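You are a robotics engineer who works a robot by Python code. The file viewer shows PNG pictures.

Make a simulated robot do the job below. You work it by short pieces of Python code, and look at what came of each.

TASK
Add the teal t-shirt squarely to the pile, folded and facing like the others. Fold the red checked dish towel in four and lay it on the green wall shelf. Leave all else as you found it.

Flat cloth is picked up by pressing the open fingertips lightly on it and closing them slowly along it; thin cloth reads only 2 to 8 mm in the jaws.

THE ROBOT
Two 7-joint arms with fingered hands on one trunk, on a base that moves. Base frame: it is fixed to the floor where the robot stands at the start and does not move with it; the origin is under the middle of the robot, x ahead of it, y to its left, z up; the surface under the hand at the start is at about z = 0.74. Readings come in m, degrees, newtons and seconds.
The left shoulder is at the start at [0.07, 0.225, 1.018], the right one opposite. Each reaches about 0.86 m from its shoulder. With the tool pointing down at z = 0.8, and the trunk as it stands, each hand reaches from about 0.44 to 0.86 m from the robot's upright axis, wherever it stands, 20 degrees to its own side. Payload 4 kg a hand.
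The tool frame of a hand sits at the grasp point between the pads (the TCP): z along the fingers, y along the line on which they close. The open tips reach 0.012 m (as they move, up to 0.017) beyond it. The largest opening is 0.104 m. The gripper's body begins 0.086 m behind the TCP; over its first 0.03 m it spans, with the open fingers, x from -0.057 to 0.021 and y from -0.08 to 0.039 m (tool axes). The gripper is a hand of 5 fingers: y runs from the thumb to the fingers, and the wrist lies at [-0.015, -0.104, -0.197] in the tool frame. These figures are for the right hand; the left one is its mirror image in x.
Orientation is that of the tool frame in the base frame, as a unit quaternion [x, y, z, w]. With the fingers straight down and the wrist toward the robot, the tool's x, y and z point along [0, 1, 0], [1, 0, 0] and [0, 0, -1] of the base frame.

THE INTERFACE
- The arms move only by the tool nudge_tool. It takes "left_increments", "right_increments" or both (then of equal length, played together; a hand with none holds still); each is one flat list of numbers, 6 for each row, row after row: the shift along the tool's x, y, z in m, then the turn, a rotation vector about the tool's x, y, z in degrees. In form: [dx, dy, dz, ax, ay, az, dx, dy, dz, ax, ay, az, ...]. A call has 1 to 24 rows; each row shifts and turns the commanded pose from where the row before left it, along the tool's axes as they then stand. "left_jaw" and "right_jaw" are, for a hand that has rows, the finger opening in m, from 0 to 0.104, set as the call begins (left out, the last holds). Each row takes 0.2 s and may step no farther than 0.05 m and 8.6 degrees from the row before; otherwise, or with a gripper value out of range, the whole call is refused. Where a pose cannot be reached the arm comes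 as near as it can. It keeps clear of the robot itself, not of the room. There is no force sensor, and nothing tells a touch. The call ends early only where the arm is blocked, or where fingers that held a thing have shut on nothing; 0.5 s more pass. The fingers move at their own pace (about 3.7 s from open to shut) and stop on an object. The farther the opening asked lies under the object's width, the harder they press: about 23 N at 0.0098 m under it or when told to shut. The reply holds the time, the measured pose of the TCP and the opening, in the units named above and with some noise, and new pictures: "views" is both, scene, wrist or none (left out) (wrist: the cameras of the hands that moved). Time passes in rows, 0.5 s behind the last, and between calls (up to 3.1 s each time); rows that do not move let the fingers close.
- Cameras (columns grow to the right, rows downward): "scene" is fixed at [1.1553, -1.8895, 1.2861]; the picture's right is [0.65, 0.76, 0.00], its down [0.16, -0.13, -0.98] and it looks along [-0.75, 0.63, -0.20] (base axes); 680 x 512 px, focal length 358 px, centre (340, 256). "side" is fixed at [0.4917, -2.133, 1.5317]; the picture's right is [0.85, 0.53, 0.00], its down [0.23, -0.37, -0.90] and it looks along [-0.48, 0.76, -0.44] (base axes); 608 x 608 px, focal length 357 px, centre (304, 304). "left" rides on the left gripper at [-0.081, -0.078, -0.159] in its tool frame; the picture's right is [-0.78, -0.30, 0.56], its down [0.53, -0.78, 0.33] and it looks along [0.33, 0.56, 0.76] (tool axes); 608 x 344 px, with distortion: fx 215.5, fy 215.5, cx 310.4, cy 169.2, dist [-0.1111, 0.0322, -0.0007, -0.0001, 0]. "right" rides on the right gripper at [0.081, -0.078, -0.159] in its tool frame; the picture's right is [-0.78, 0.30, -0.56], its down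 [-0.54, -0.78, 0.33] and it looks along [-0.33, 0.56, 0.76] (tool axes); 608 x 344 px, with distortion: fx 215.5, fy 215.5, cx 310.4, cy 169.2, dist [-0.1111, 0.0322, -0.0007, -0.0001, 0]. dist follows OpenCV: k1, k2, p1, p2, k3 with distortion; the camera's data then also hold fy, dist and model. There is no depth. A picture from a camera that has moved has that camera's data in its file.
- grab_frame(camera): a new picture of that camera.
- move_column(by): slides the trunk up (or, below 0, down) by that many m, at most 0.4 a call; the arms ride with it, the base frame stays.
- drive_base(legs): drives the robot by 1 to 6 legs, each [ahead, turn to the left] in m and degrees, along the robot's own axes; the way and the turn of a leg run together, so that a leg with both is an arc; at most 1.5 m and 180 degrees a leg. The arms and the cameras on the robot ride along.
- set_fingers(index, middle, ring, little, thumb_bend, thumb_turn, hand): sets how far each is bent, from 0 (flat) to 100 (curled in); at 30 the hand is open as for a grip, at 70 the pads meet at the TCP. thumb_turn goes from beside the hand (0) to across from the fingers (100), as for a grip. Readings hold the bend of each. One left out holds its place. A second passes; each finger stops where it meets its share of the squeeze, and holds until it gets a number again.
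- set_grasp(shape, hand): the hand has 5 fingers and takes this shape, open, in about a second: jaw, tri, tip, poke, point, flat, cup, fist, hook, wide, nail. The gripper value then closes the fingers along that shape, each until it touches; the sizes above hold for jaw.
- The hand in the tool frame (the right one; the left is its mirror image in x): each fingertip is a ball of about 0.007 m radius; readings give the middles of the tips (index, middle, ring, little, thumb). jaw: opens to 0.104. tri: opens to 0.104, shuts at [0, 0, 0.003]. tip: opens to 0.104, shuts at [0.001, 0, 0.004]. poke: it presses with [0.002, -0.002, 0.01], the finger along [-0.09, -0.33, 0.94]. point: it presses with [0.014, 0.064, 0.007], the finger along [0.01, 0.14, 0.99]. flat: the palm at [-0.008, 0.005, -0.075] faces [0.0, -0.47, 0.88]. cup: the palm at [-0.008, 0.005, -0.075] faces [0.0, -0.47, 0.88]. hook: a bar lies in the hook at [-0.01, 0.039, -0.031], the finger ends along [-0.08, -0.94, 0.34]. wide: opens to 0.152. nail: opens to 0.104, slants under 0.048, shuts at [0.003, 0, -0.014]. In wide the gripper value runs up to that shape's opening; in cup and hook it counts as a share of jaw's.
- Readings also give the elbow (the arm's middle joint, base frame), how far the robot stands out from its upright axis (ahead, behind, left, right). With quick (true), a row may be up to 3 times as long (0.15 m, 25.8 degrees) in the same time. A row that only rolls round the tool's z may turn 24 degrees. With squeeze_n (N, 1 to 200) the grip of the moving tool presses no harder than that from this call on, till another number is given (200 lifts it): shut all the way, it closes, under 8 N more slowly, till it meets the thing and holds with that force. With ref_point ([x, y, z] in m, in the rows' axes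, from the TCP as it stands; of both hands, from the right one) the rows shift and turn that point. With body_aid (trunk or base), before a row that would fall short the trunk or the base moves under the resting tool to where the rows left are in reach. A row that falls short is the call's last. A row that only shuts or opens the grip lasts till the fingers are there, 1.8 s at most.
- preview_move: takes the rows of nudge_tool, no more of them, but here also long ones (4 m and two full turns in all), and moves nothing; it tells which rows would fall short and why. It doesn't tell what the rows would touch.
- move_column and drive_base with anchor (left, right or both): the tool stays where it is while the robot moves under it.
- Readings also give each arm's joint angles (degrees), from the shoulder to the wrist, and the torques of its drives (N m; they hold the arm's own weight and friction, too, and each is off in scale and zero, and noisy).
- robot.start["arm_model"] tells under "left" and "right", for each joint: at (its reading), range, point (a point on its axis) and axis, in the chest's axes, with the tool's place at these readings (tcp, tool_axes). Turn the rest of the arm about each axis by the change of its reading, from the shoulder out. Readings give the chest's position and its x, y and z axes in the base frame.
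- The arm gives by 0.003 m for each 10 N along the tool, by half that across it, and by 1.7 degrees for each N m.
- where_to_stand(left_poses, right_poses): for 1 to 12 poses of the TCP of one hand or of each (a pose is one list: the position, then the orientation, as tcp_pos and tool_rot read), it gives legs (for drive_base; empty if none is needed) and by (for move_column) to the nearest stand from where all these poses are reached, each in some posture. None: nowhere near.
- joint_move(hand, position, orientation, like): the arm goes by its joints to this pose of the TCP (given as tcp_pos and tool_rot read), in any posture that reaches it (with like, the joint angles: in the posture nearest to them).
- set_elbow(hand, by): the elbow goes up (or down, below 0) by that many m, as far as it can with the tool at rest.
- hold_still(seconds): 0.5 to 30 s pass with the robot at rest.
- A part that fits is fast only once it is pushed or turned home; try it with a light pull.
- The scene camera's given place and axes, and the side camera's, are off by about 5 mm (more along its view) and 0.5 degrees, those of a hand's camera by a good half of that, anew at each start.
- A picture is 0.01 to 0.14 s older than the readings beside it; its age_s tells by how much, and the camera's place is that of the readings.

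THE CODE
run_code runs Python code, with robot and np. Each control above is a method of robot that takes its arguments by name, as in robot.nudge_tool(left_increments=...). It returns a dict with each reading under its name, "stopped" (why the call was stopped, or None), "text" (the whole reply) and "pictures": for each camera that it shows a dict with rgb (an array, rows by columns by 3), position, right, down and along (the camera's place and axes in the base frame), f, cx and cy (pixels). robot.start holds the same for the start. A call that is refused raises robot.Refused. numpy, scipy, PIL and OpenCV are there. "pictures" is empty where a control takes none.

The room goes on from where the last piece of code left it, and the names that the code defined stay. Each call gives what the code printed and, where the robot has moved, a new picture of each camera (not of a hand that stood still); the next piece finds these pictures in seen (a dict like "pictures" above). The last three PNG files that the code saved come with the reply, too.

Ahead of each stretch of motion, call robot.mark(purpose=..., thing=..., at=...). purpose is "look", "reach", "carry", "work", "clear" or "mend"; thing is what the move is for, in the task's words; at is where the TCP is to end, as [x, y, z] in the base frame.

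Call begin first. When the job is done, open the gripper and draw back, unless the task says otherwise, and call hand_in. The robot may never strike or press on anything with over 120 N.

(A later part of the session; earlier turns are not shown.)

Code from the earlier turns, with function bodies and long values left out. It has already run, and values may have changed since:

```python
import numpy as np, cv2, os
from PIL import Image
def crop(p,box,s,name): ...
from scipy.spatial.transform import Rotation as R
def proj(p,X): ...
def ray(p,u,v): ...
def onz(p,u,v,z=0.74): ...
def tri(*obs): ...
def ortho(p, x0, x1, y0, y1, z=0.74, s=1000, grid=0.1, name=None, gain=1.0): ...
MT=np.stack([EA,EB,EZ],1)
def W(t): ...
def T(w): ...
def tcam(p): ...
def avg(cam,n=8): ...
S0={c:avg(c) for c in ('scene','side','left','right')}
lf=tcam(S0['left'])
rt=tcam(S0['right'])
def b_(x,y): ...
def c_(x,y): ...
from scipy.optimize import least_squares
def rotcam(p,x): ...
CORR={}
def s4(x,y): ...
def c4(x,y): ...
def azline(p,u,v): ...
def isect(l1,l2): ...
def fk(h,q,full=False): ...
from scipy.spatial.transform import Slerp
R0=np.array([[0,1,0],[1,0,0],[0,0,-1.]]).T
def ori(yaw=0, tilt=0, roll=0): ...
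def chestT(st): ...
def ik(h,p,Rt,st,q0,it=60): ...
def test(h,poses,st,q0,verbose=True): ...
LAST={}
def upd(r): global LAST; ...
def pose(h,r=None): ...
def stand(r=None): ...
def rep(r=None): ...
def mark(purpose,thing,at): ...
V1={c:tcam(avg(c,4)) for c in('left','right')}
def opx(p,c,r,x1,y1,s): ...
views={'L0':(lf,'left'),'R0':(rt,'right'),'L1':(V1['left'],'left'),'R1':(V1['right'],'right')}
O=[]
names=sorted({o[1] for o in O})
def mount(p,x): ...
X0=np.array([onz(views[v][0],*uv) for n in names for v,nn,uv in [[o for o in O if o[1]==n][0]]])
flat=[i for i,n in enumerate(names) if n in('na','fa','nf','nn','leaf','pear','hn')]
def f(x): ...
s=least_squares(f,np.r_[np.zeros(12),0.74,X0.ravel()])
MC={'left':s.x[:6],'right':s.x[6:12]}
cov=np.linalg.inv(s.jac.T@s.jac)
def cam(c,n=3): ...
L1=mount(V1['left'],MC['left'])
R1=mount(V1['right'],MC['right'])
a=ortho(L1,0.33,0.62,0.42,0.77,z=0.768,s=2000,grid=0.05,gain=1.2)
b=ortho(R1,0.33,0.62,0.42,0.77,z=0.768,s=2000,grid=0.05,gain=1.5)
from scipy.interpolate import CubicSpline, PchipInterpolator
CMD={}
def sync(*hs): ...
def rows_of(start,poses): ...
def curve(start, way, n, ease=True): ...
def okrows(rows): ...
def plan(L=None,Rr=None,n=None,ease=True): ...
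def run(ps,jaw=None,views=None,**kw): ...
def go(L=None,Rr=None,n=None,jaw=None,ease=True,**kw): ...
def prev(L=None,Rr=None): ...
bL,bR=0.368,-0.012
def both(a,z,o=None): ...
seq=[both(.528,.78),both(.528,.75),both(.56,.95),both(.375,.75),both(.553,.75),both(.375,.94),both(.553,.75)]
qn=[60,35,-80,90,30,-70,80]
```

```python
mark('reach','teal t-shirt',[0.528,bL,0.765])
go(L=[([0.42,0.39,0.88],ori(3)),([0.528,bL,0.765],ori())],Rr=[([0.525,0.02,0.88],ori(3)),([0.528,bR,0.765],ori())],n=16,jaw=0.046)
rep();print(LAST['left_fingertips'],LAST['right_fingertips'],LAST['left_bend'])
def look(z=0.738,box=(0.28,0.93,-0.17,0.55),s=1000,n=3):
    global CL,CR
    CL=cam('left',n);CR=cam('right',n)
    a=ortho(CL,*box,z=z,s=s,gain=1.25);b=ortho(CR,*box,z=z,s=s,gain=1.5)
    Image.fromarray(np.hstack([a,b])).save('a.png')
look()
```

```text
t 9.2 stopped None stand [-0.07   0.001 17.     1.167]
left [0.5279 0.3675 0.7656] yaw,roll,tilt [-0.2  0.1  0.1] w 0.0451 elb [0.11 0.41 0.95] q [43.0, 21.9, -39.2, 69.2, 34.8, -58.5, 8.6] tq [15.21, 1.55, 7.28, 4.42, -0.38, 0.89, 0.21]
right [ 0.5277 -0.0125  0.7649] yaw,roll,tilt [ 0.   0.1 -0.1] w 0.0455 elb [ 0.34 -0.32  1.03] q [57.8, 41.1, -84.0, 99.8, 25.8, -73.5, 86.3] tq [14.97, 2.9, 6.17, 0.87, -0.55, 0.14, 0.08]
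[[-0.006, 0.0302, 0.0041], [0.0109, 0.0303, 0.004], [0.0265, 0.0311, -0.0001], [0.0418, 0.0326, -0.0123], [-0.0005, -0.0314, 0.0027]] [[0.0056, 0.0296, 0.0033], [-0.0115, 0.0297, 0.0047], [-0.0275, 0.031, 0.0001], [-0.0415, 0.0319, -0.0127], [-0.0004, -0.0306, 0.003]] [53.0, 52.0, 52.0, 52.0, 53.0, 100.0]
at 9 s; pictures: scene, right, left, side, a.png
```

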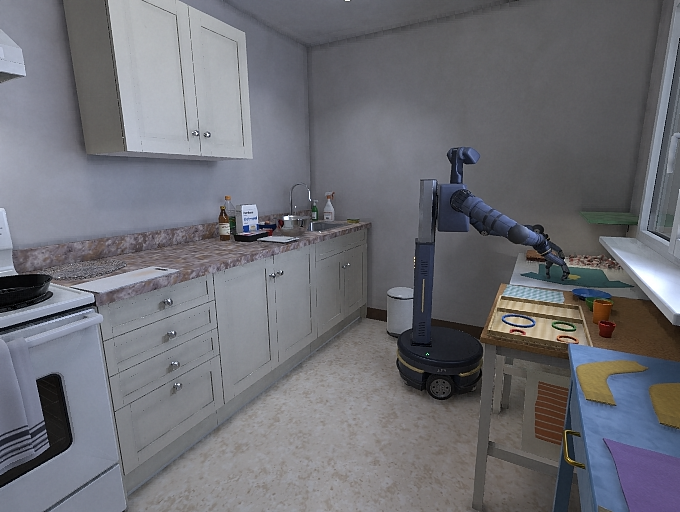

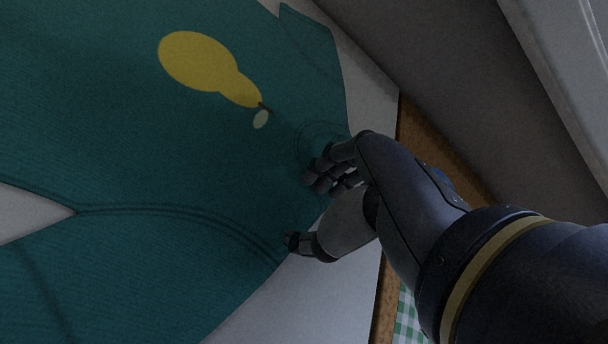

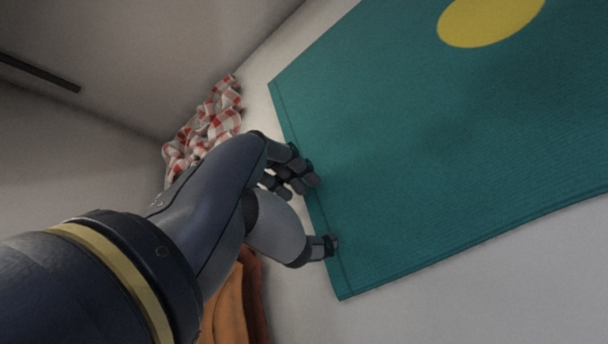

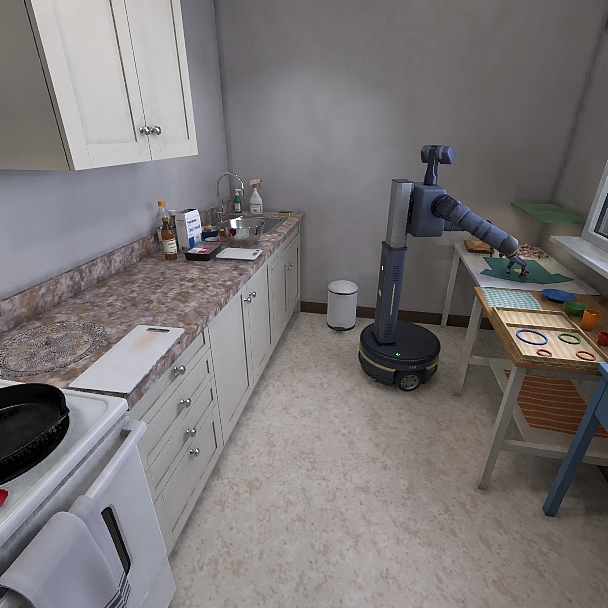

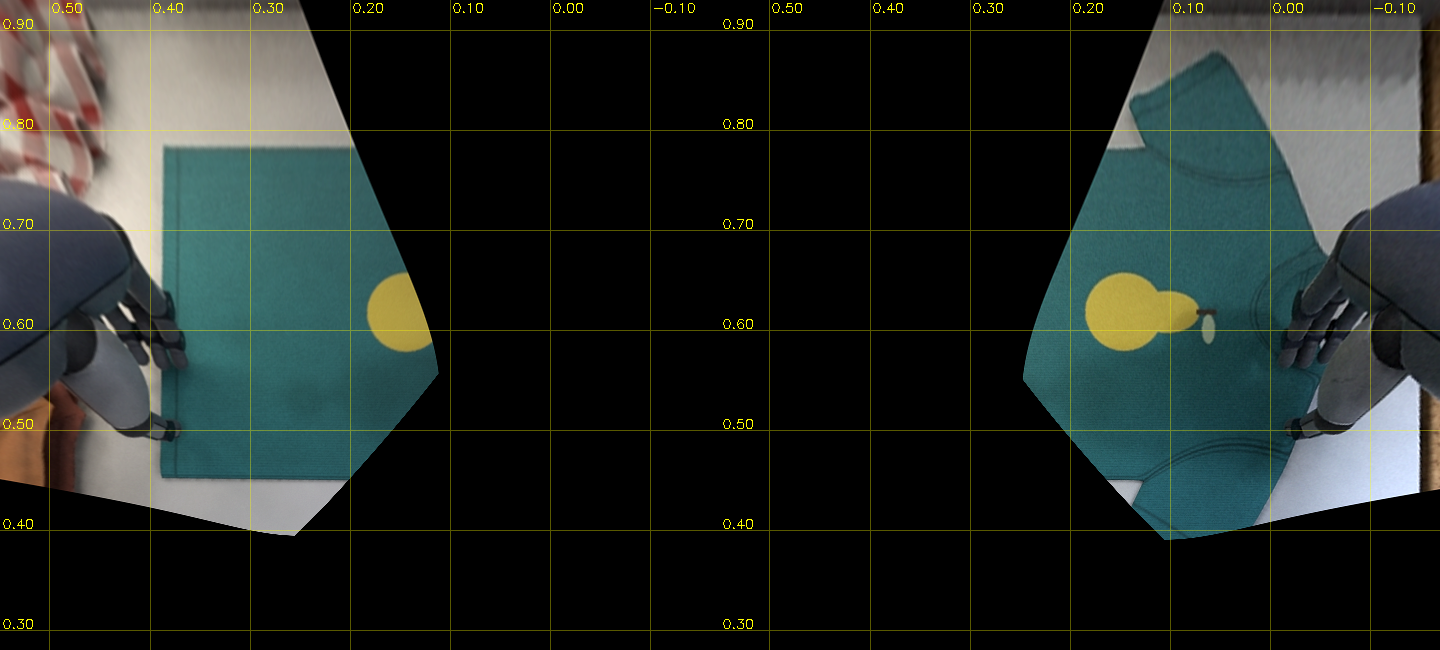

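```python
def jac_force(h,r0,r1):
    q=r1[h+'_joint angles'];P_,RR,pts,axs=fk(h,q,True)
    J=np.cross(axs,P_-pts)
    d=np.array(r1[h+'_joint torques'])-np.array(r0[h+'_joint torques'])
    return -np.linalg.lstsq(J,d,rcond=None)[0]
r0=LAST
mark('reach','teal t-shirt',[0.528,bL,0.746])
l,r_=both(.528,.746);go([l],[r_],n=3);rep()
for h in('left','right'):print(h,jac_force(h,r0,LAST),LAST[h+'_fingertips'])
```

```text
t 10.2 stopped None stand [-0.07   0.001 17.     1.167]
left [0.5283 0.368  0.7534] yaw,roll,tilt [-0.1  0.2  0.5] w 0.0462 elb [0.11 0.41 0.95] q [42.4, 21.2, -39.3, 67.0, 34.4, -55.9, 7.9] tq [11.14, 1.15, 3.85, 2.49, -0.16, 0.06, 0.14]
right [ 0.5273 -0.0115  0.7527] yaw,roll,tilt [0.  0.3 0.4] w 0.0459 elb [ 0.34 -0.32  1.02] q [56.4, 40.3, -84.1, 98.0, 24.0, -72.0, 86.9] tq [9.93, 2.78, 2.43, 0.43, 0.42, -0.02, 0.03]
left [0.8422 1.254  7.037 ] [[-0.006, 0.0302, 0.0041], [0.011, 0.0295, 0.0043], [0.0265, 0.0311, -0.0001], [0.0418, 0.0326, -0.0123], [-0.0005, -0.0314, 0.0027]]
right [ 2.4535 -0.3905  8.2556] [[0.0056, 0.0296, 0.0033], [-0.0115, 0.0297, 0.0047], [-0.0275, 0.031, 0.0001], [-0.0415, 0.0319, -0.0127], [-0.0004, -0.0306, 0.003]]
at 10 s; pictures: scene, right, left, side
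```

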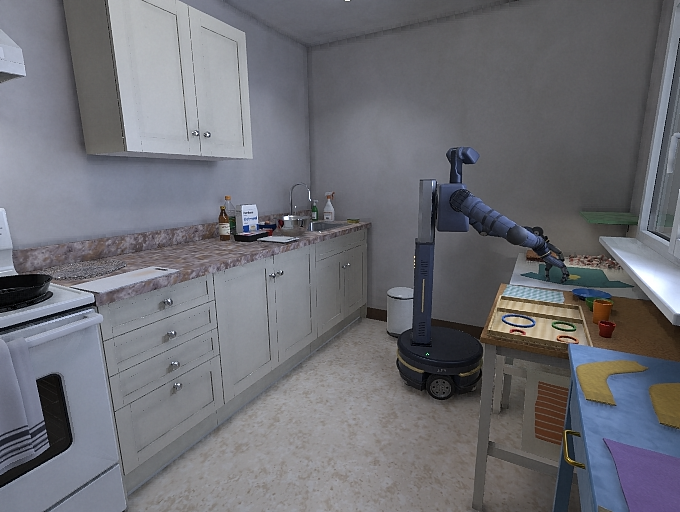

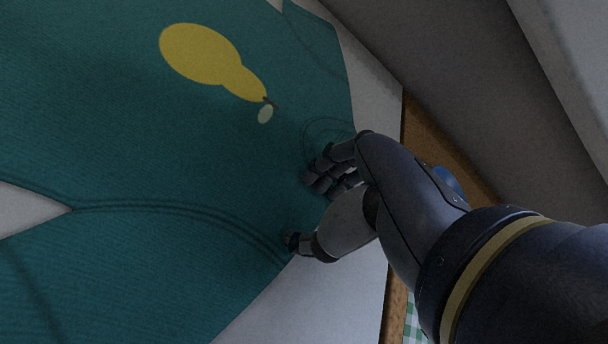

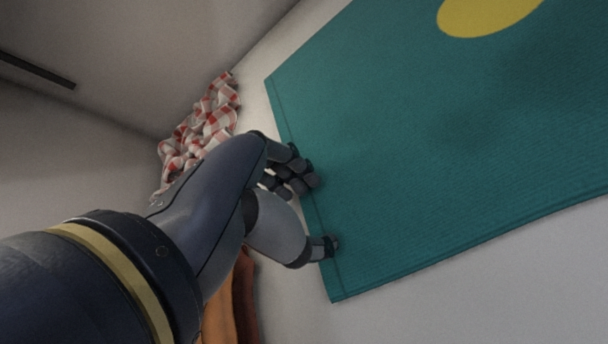

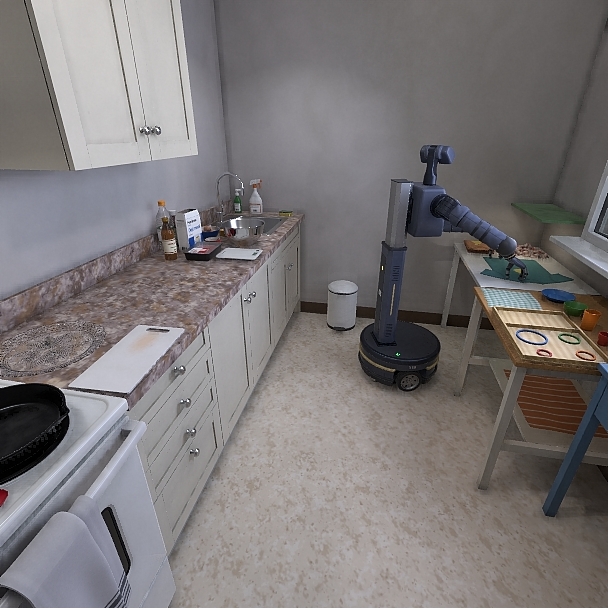

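```python
mark('work','teal t-shirt',[0.528,bL,0.749])
l,r_=both(.528,.749)
run({'left':[l]*10,'right':[r_]*10},jaw=0.0);rep()
for h in('left','right'):print(h,jac_force(h,r0,LAST),LAST[h+'_fingertips'])
def zoom(n=4):
    global CL,CR
    CL=cam('left',n);CR=cam('right',n)
    def z(p,box,g):
        im=np.clip(255*(p['rgb']/255.)**0.7*g,0,255).astype(np.uint8);im=Image.fromarray(im).crop(box);return np.array(im.resize((im.width*3,im.height*3),Image.LANCZOS))
    Image.fromarray(np.hstack([z(CL,(200,100,430,344),1.1),z(CR,(190,100,420,344),1.4)])).save('b.png')
zoom()
```

```text
t 12.7 stopped None stand [-0.07   0.001 17.     1.167]
left [0.5283 0.3672 0.7544] yaw,roll,tilt [-0.1  0.1  0.6] w 0.0 elb [0.11 0.41 0.95] q [42.4, 21.2, -39.3, 67.3, 34.5, -56.2, 8.0] tq [11.89, 1.83, 4.68, 2.45, -0.45, 0.15, 0.08]
right [ 0.5268 -0.0109  0.7534] yaw,roll,tilt [0.1 0.3 0.1] w 0.0 elb [ 0.34 -0.32  1.02] q [56.5, 40.3, -84.0, 98.2, 24.4, -72.2, 86.7] tq [10.93, 3.05, 3.49, -0.42, -0.23, -0.26, 0.02]
left [0.0264 0.1834 6.1956] [[-0.0046, 0.0067, 0.0049], [0.0113, 0.0045, 0.0042], [0.0268, -0.0007, 0.001], [0.0417, 0.002, -0.0116], [0.0015, -0.0109, 0.0041]]
right [-0.7306  0.0757  8.538 ] [[0.0049, 0.0039, 0.0041], [-0.0111, 0.0036, 0.004], [-0.0265, 0.0003, 0.0002], [-0.0438, 0.0014, -0.0115], [0.0004, -0.0106, 0.0032]]
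at 13 s; pictures: scene, right, left, side, b.png
```

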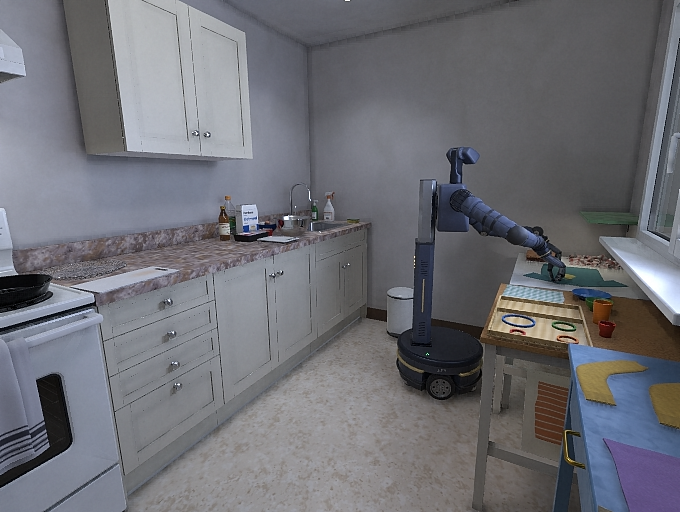

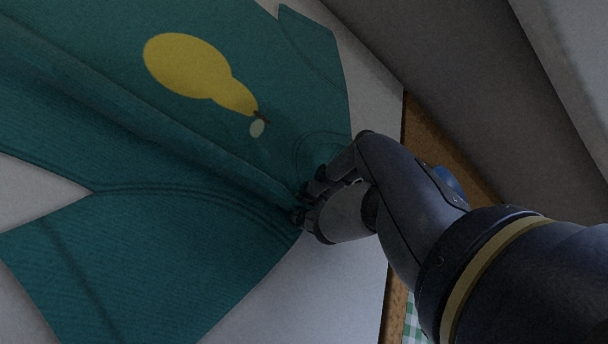

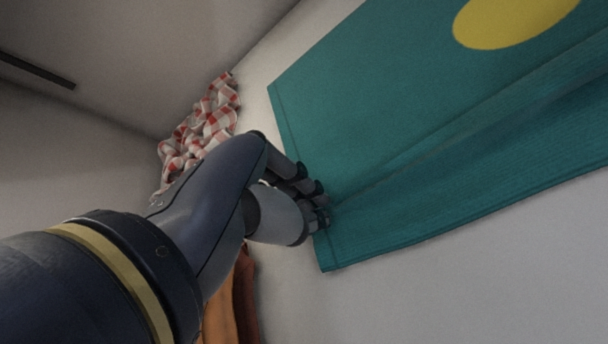

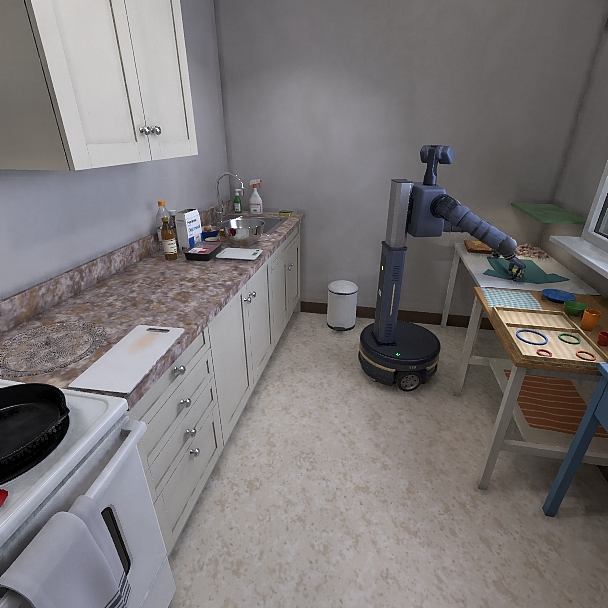

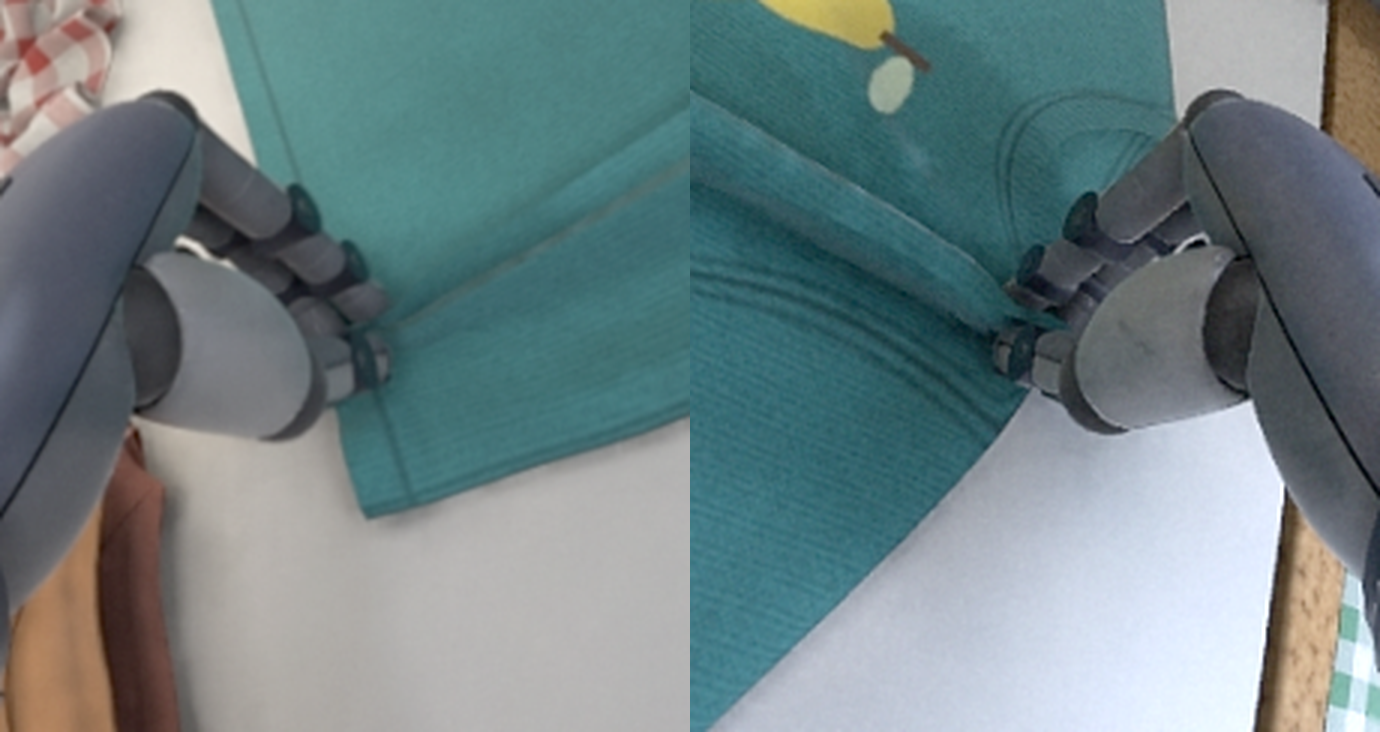

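```python
mark('work','teal t-shirt',[0.59,bL,0.935])
s1=both(.54,.82);s2=both(.59,.935)
go([s1[0],s2[0]],[s1[1],s2[1]],n=10);rep()
def fixed(box1=(500,200,650,310),box2=(440,190,600,300)):
    a=Image.fromarray(avg('scene',4)['rgb']).crop(box1);b=Image.fromarray(avg('side',4)['rgb']).crop(box2)
    a=a.resize((a.width*5,a.height*5),Image.LANCZOS);b=b.resize((b.width*5,b.height*5),Image.LANCZOS)
    o=Image.new('RGB',(a.width+b.width,max(a.height,b.height)));o.paste(a,(0,0));o.paste(b,(a.width,0));o.save('c.png')
def wrists(n=4):
    global CL,CR
    CL=cam('left',n);CR=cam('right',n)
    def z(p,g):
        im=np.clip(255*(p['rgb']/255.)**0.7*g,0,255).astype(np.uint8);im=Image.fromarray(im);return np.array(im.resize((im.width*2,im.height*2),Image.LANCZOS))
    Image.fromarray(np.vstack([z(CL,1.1),z(CR,1.3)])).save('b.png')
fixed();wrists()
```

```text
t 15.3 stopped None stand [-0.07   0.001 17.     1.166]
left [0.5899 0.3673 0.9363] yaw,roll,tilt [-0.1  0.1  0.1] w 0.0 elb [0.19 0.4  1.04] q [63.3, 16.1, -36.7, 61.3, 38.8, -73.9, 5.9] tq [18.12, 0.85, 6.34, 4.02, -0.51, 0.9, 0.21]
right [ 0.5896 -0.012   0.9351] yaw,roll,tilt [ 0.   0.1 -0.1] w 0.0 elb [ 0.37 -0.31  1.1 ] q [74.4, 41.5, -74.5, 97.6, 44.2, -83.9, 71.0] tq [16.97, 2.51, 6.96, -0.03, -0.69, 0.28, 0.04]
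at 16 s; pictures: scene, right, left, side, c.png, b.png
```

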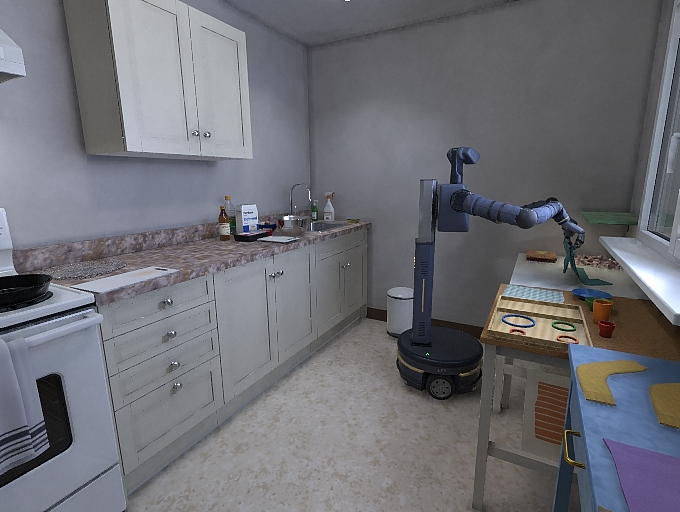

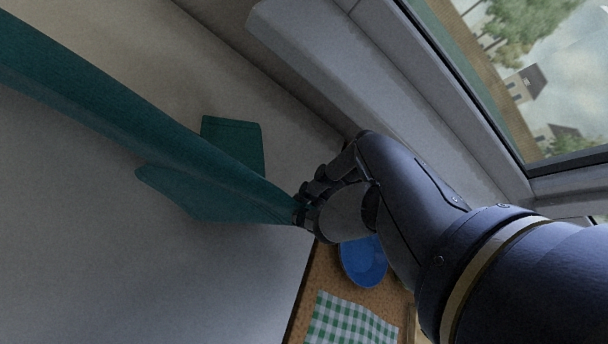

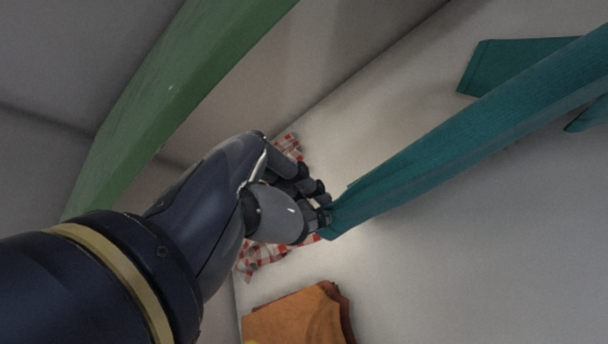

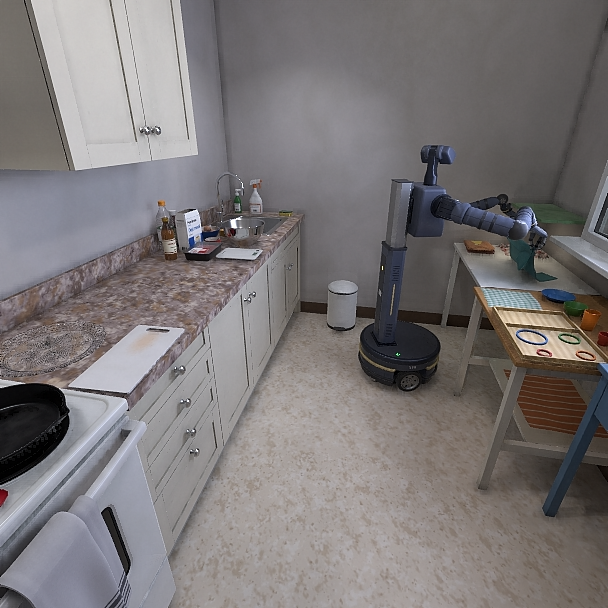

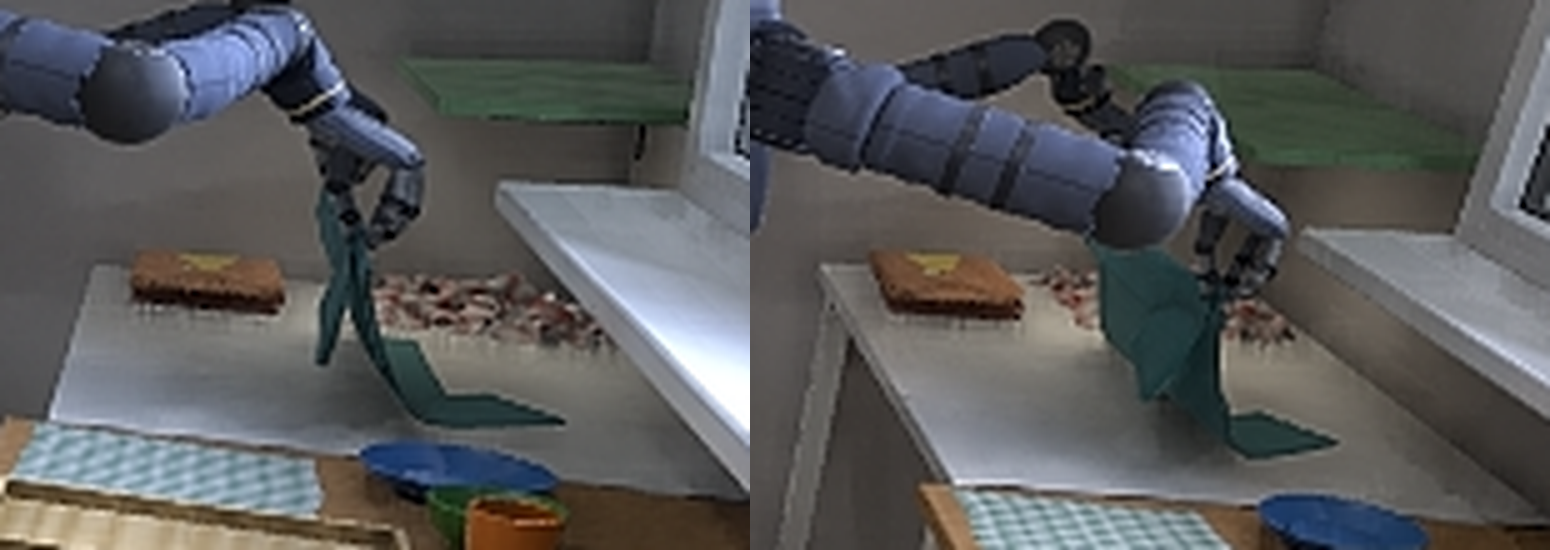

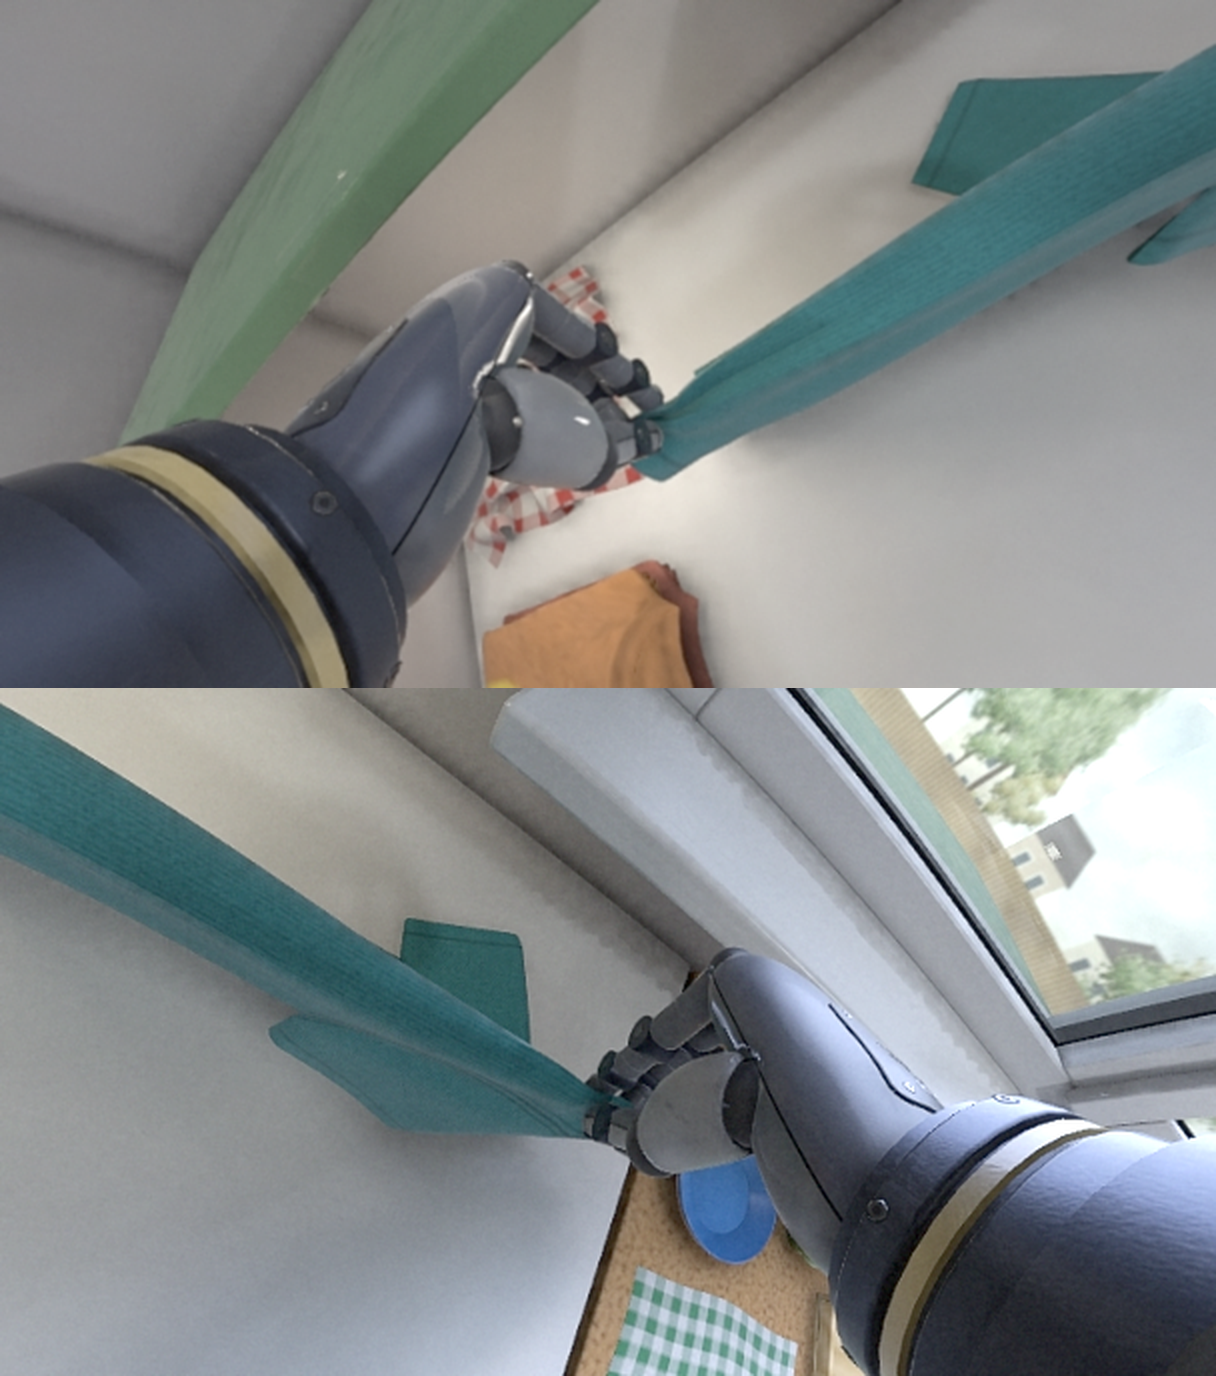

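```python
mark('work','teal t-shirt',[0.385,bL,0.765])
w=[both(.575,.905),both(.535,.877,ori(0,3)),both(.475,.825,ori(0,8))]
go([s[0] for s in w],[s[1] for s in w],n=8,ease=False);rep()
fixed();wrists()
```

```text
t 18.2 stopped None stand [-0.07   0.001 17.     1.167]
left [0.4739 0.3677 0.8258] yaw,roll,tilt [ 0.1 -0.2  8.2] w 0.0 elb [0.05 0.45 0.94] q [33.5, 32.6, -34.3, 94.8, 32.7, -61.5, 17.1] tq [13.48, 2.38, 8.19, 3.68, -0.42, 0.79, 0.06]
right [ 0.4737 -0.0126  0.8254] yaw,roll,tilt [-0.1  0.2  7.8] w 0.0 elb [ 0.33 -0.34  1.04] q [59.1, 44.6, -85.5, 119.0, 17.6, -87.9, 94.6] tq [13.39, 3.08, 5.82, 0.96, -0.64, -0.09, 0.03]
at 19 s; pictures: scene, right, left, side, c.png, b.png
```

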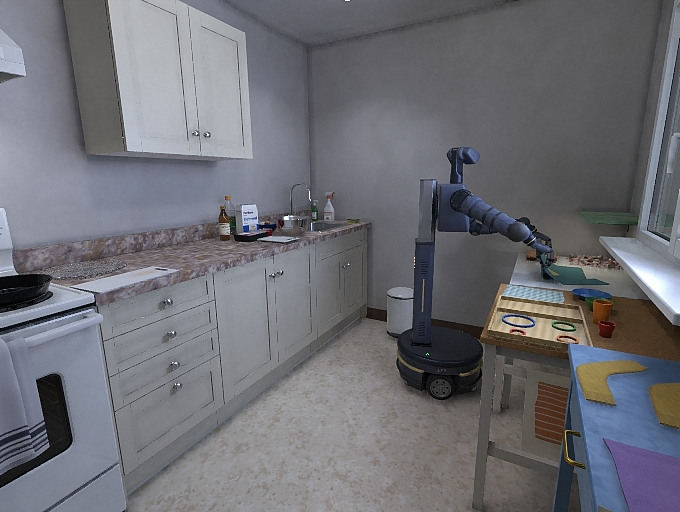

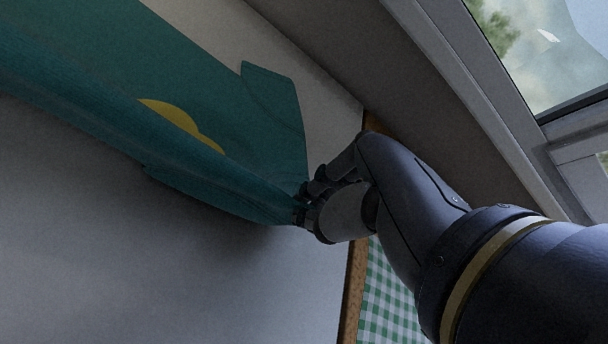

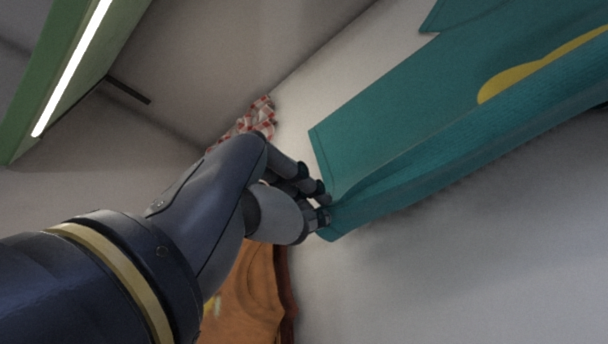

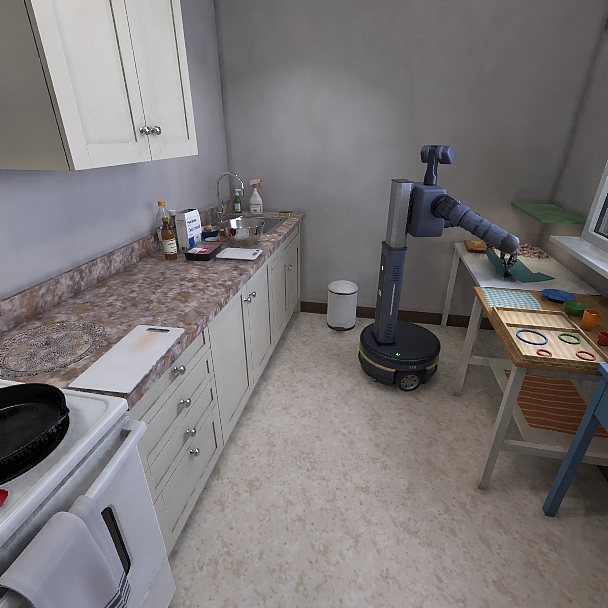

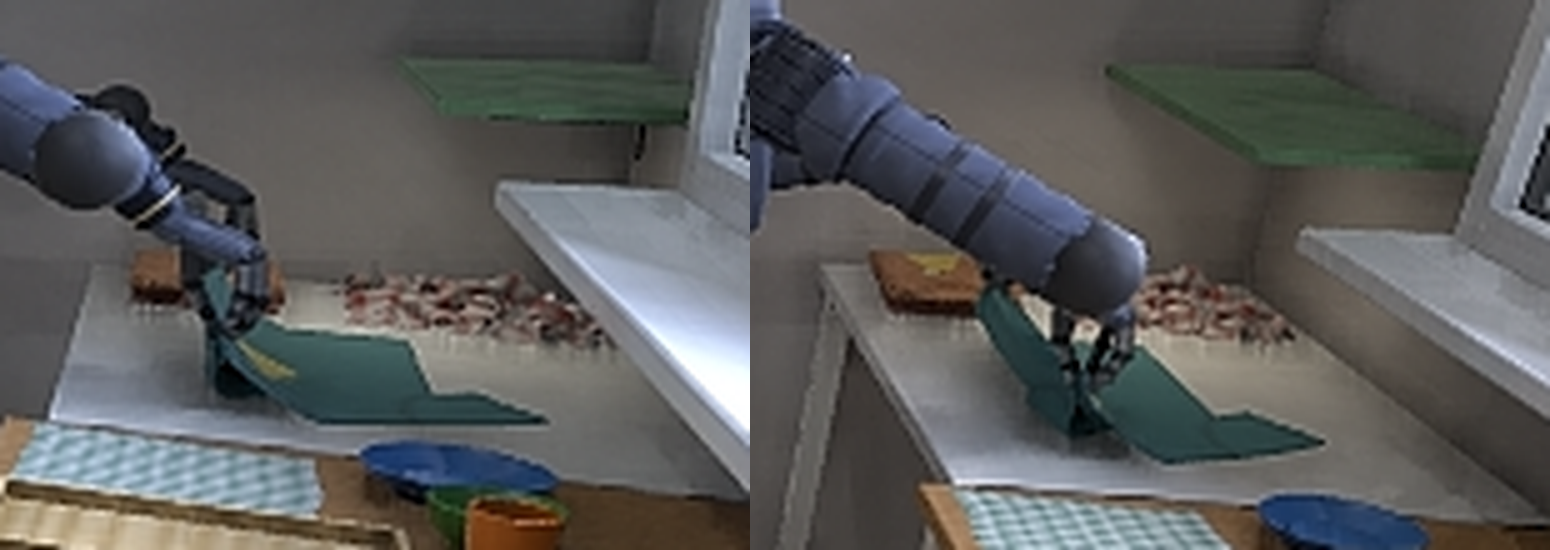

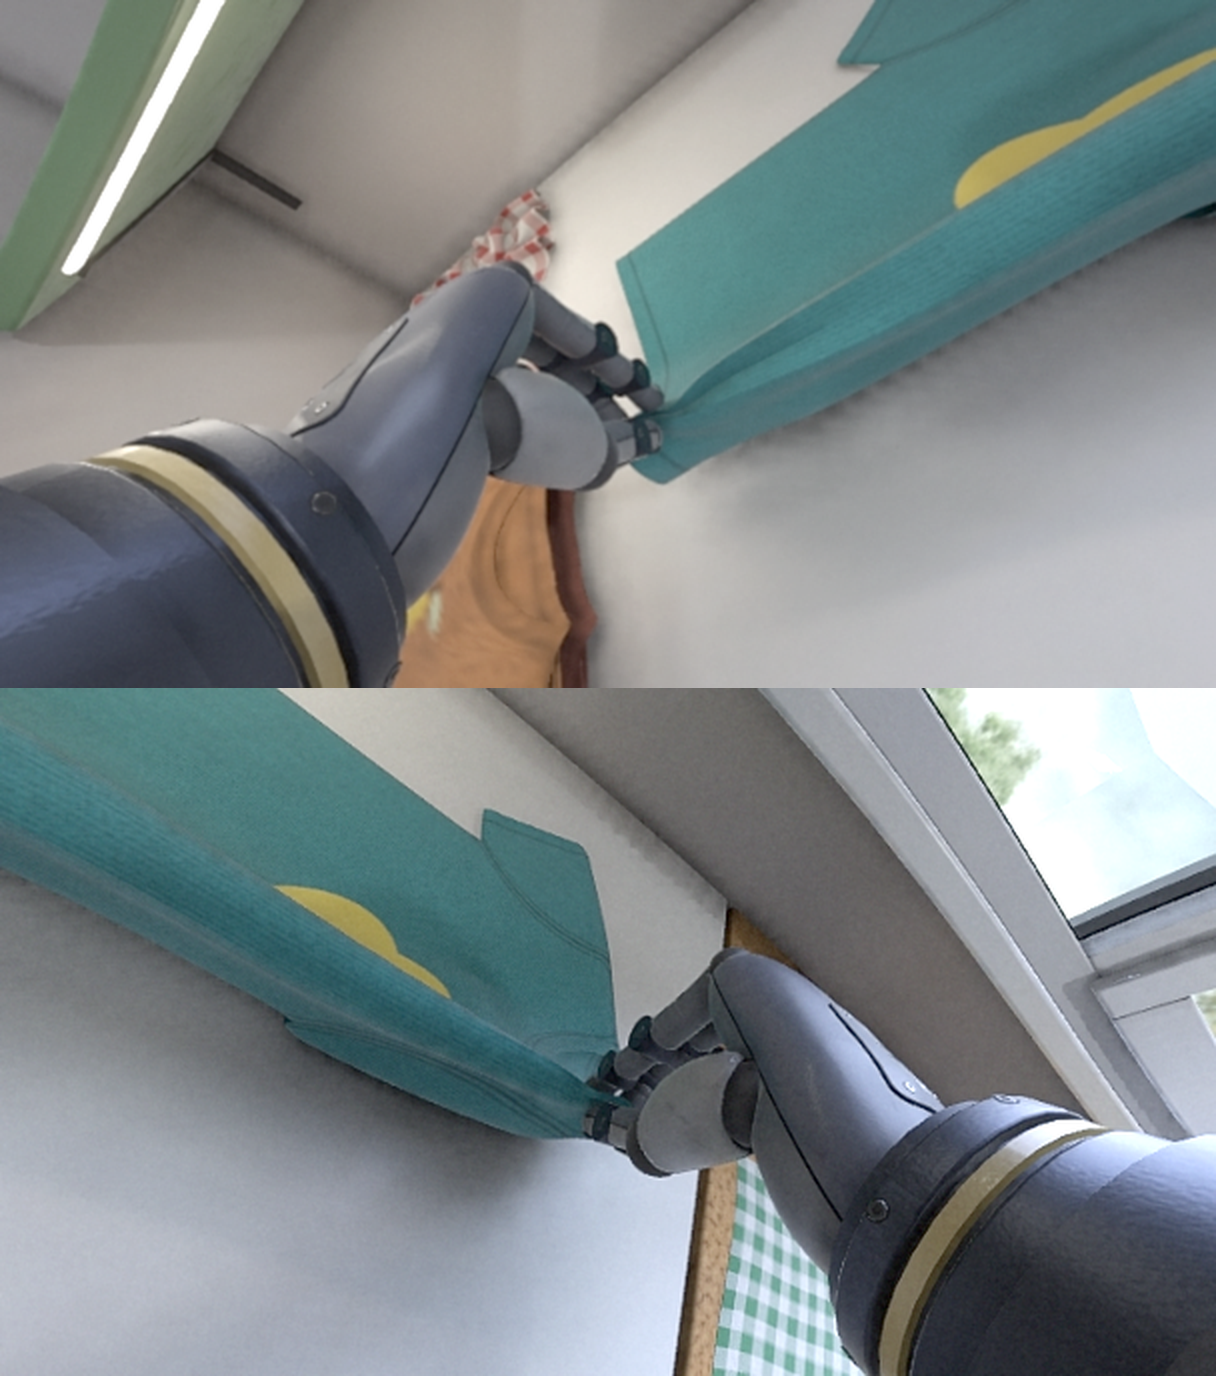

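```python
w=[both(.452,.803,ori(0,11)),both(.415,.782,ori(0,16)),both(.385,.765,ori(0,20))]
go([s[0] for s in w],[s[1] for s in w],n=7,ease=False);rep()
fixed();wrists()
```

```text
t 20.6 stopped None stand [-0.07   0.001 17.     1.168]
left [0.384  0.3678 0.7664] yaw,roll,tilt [ 0.1 -0.1 20.2] w 0.0 elb [-0.09  0.45  0.92] q [6.1, 40.7, -26.7, 108.5, 18.6, -38.4, 24.4] tq [8.42, 4.4, 7.38, 3.74, -0.47, 0.81, 0.04]
right [ 0.3843 -0.012   0.7651] yaw,roll,tilt [-0.1  0.  20. ] w 0.0 elb [ 0.3  -0.32  0.98] q [45.5, 38.9, -98.7, 123.5, -13.6, -100.7, 107.8] tq [9.42, 2.24, 3.61, 2.22, -0.68, -0.36, 0.09]
at 21 s; pictures: scene, right, left, side, c.png, b.png
```

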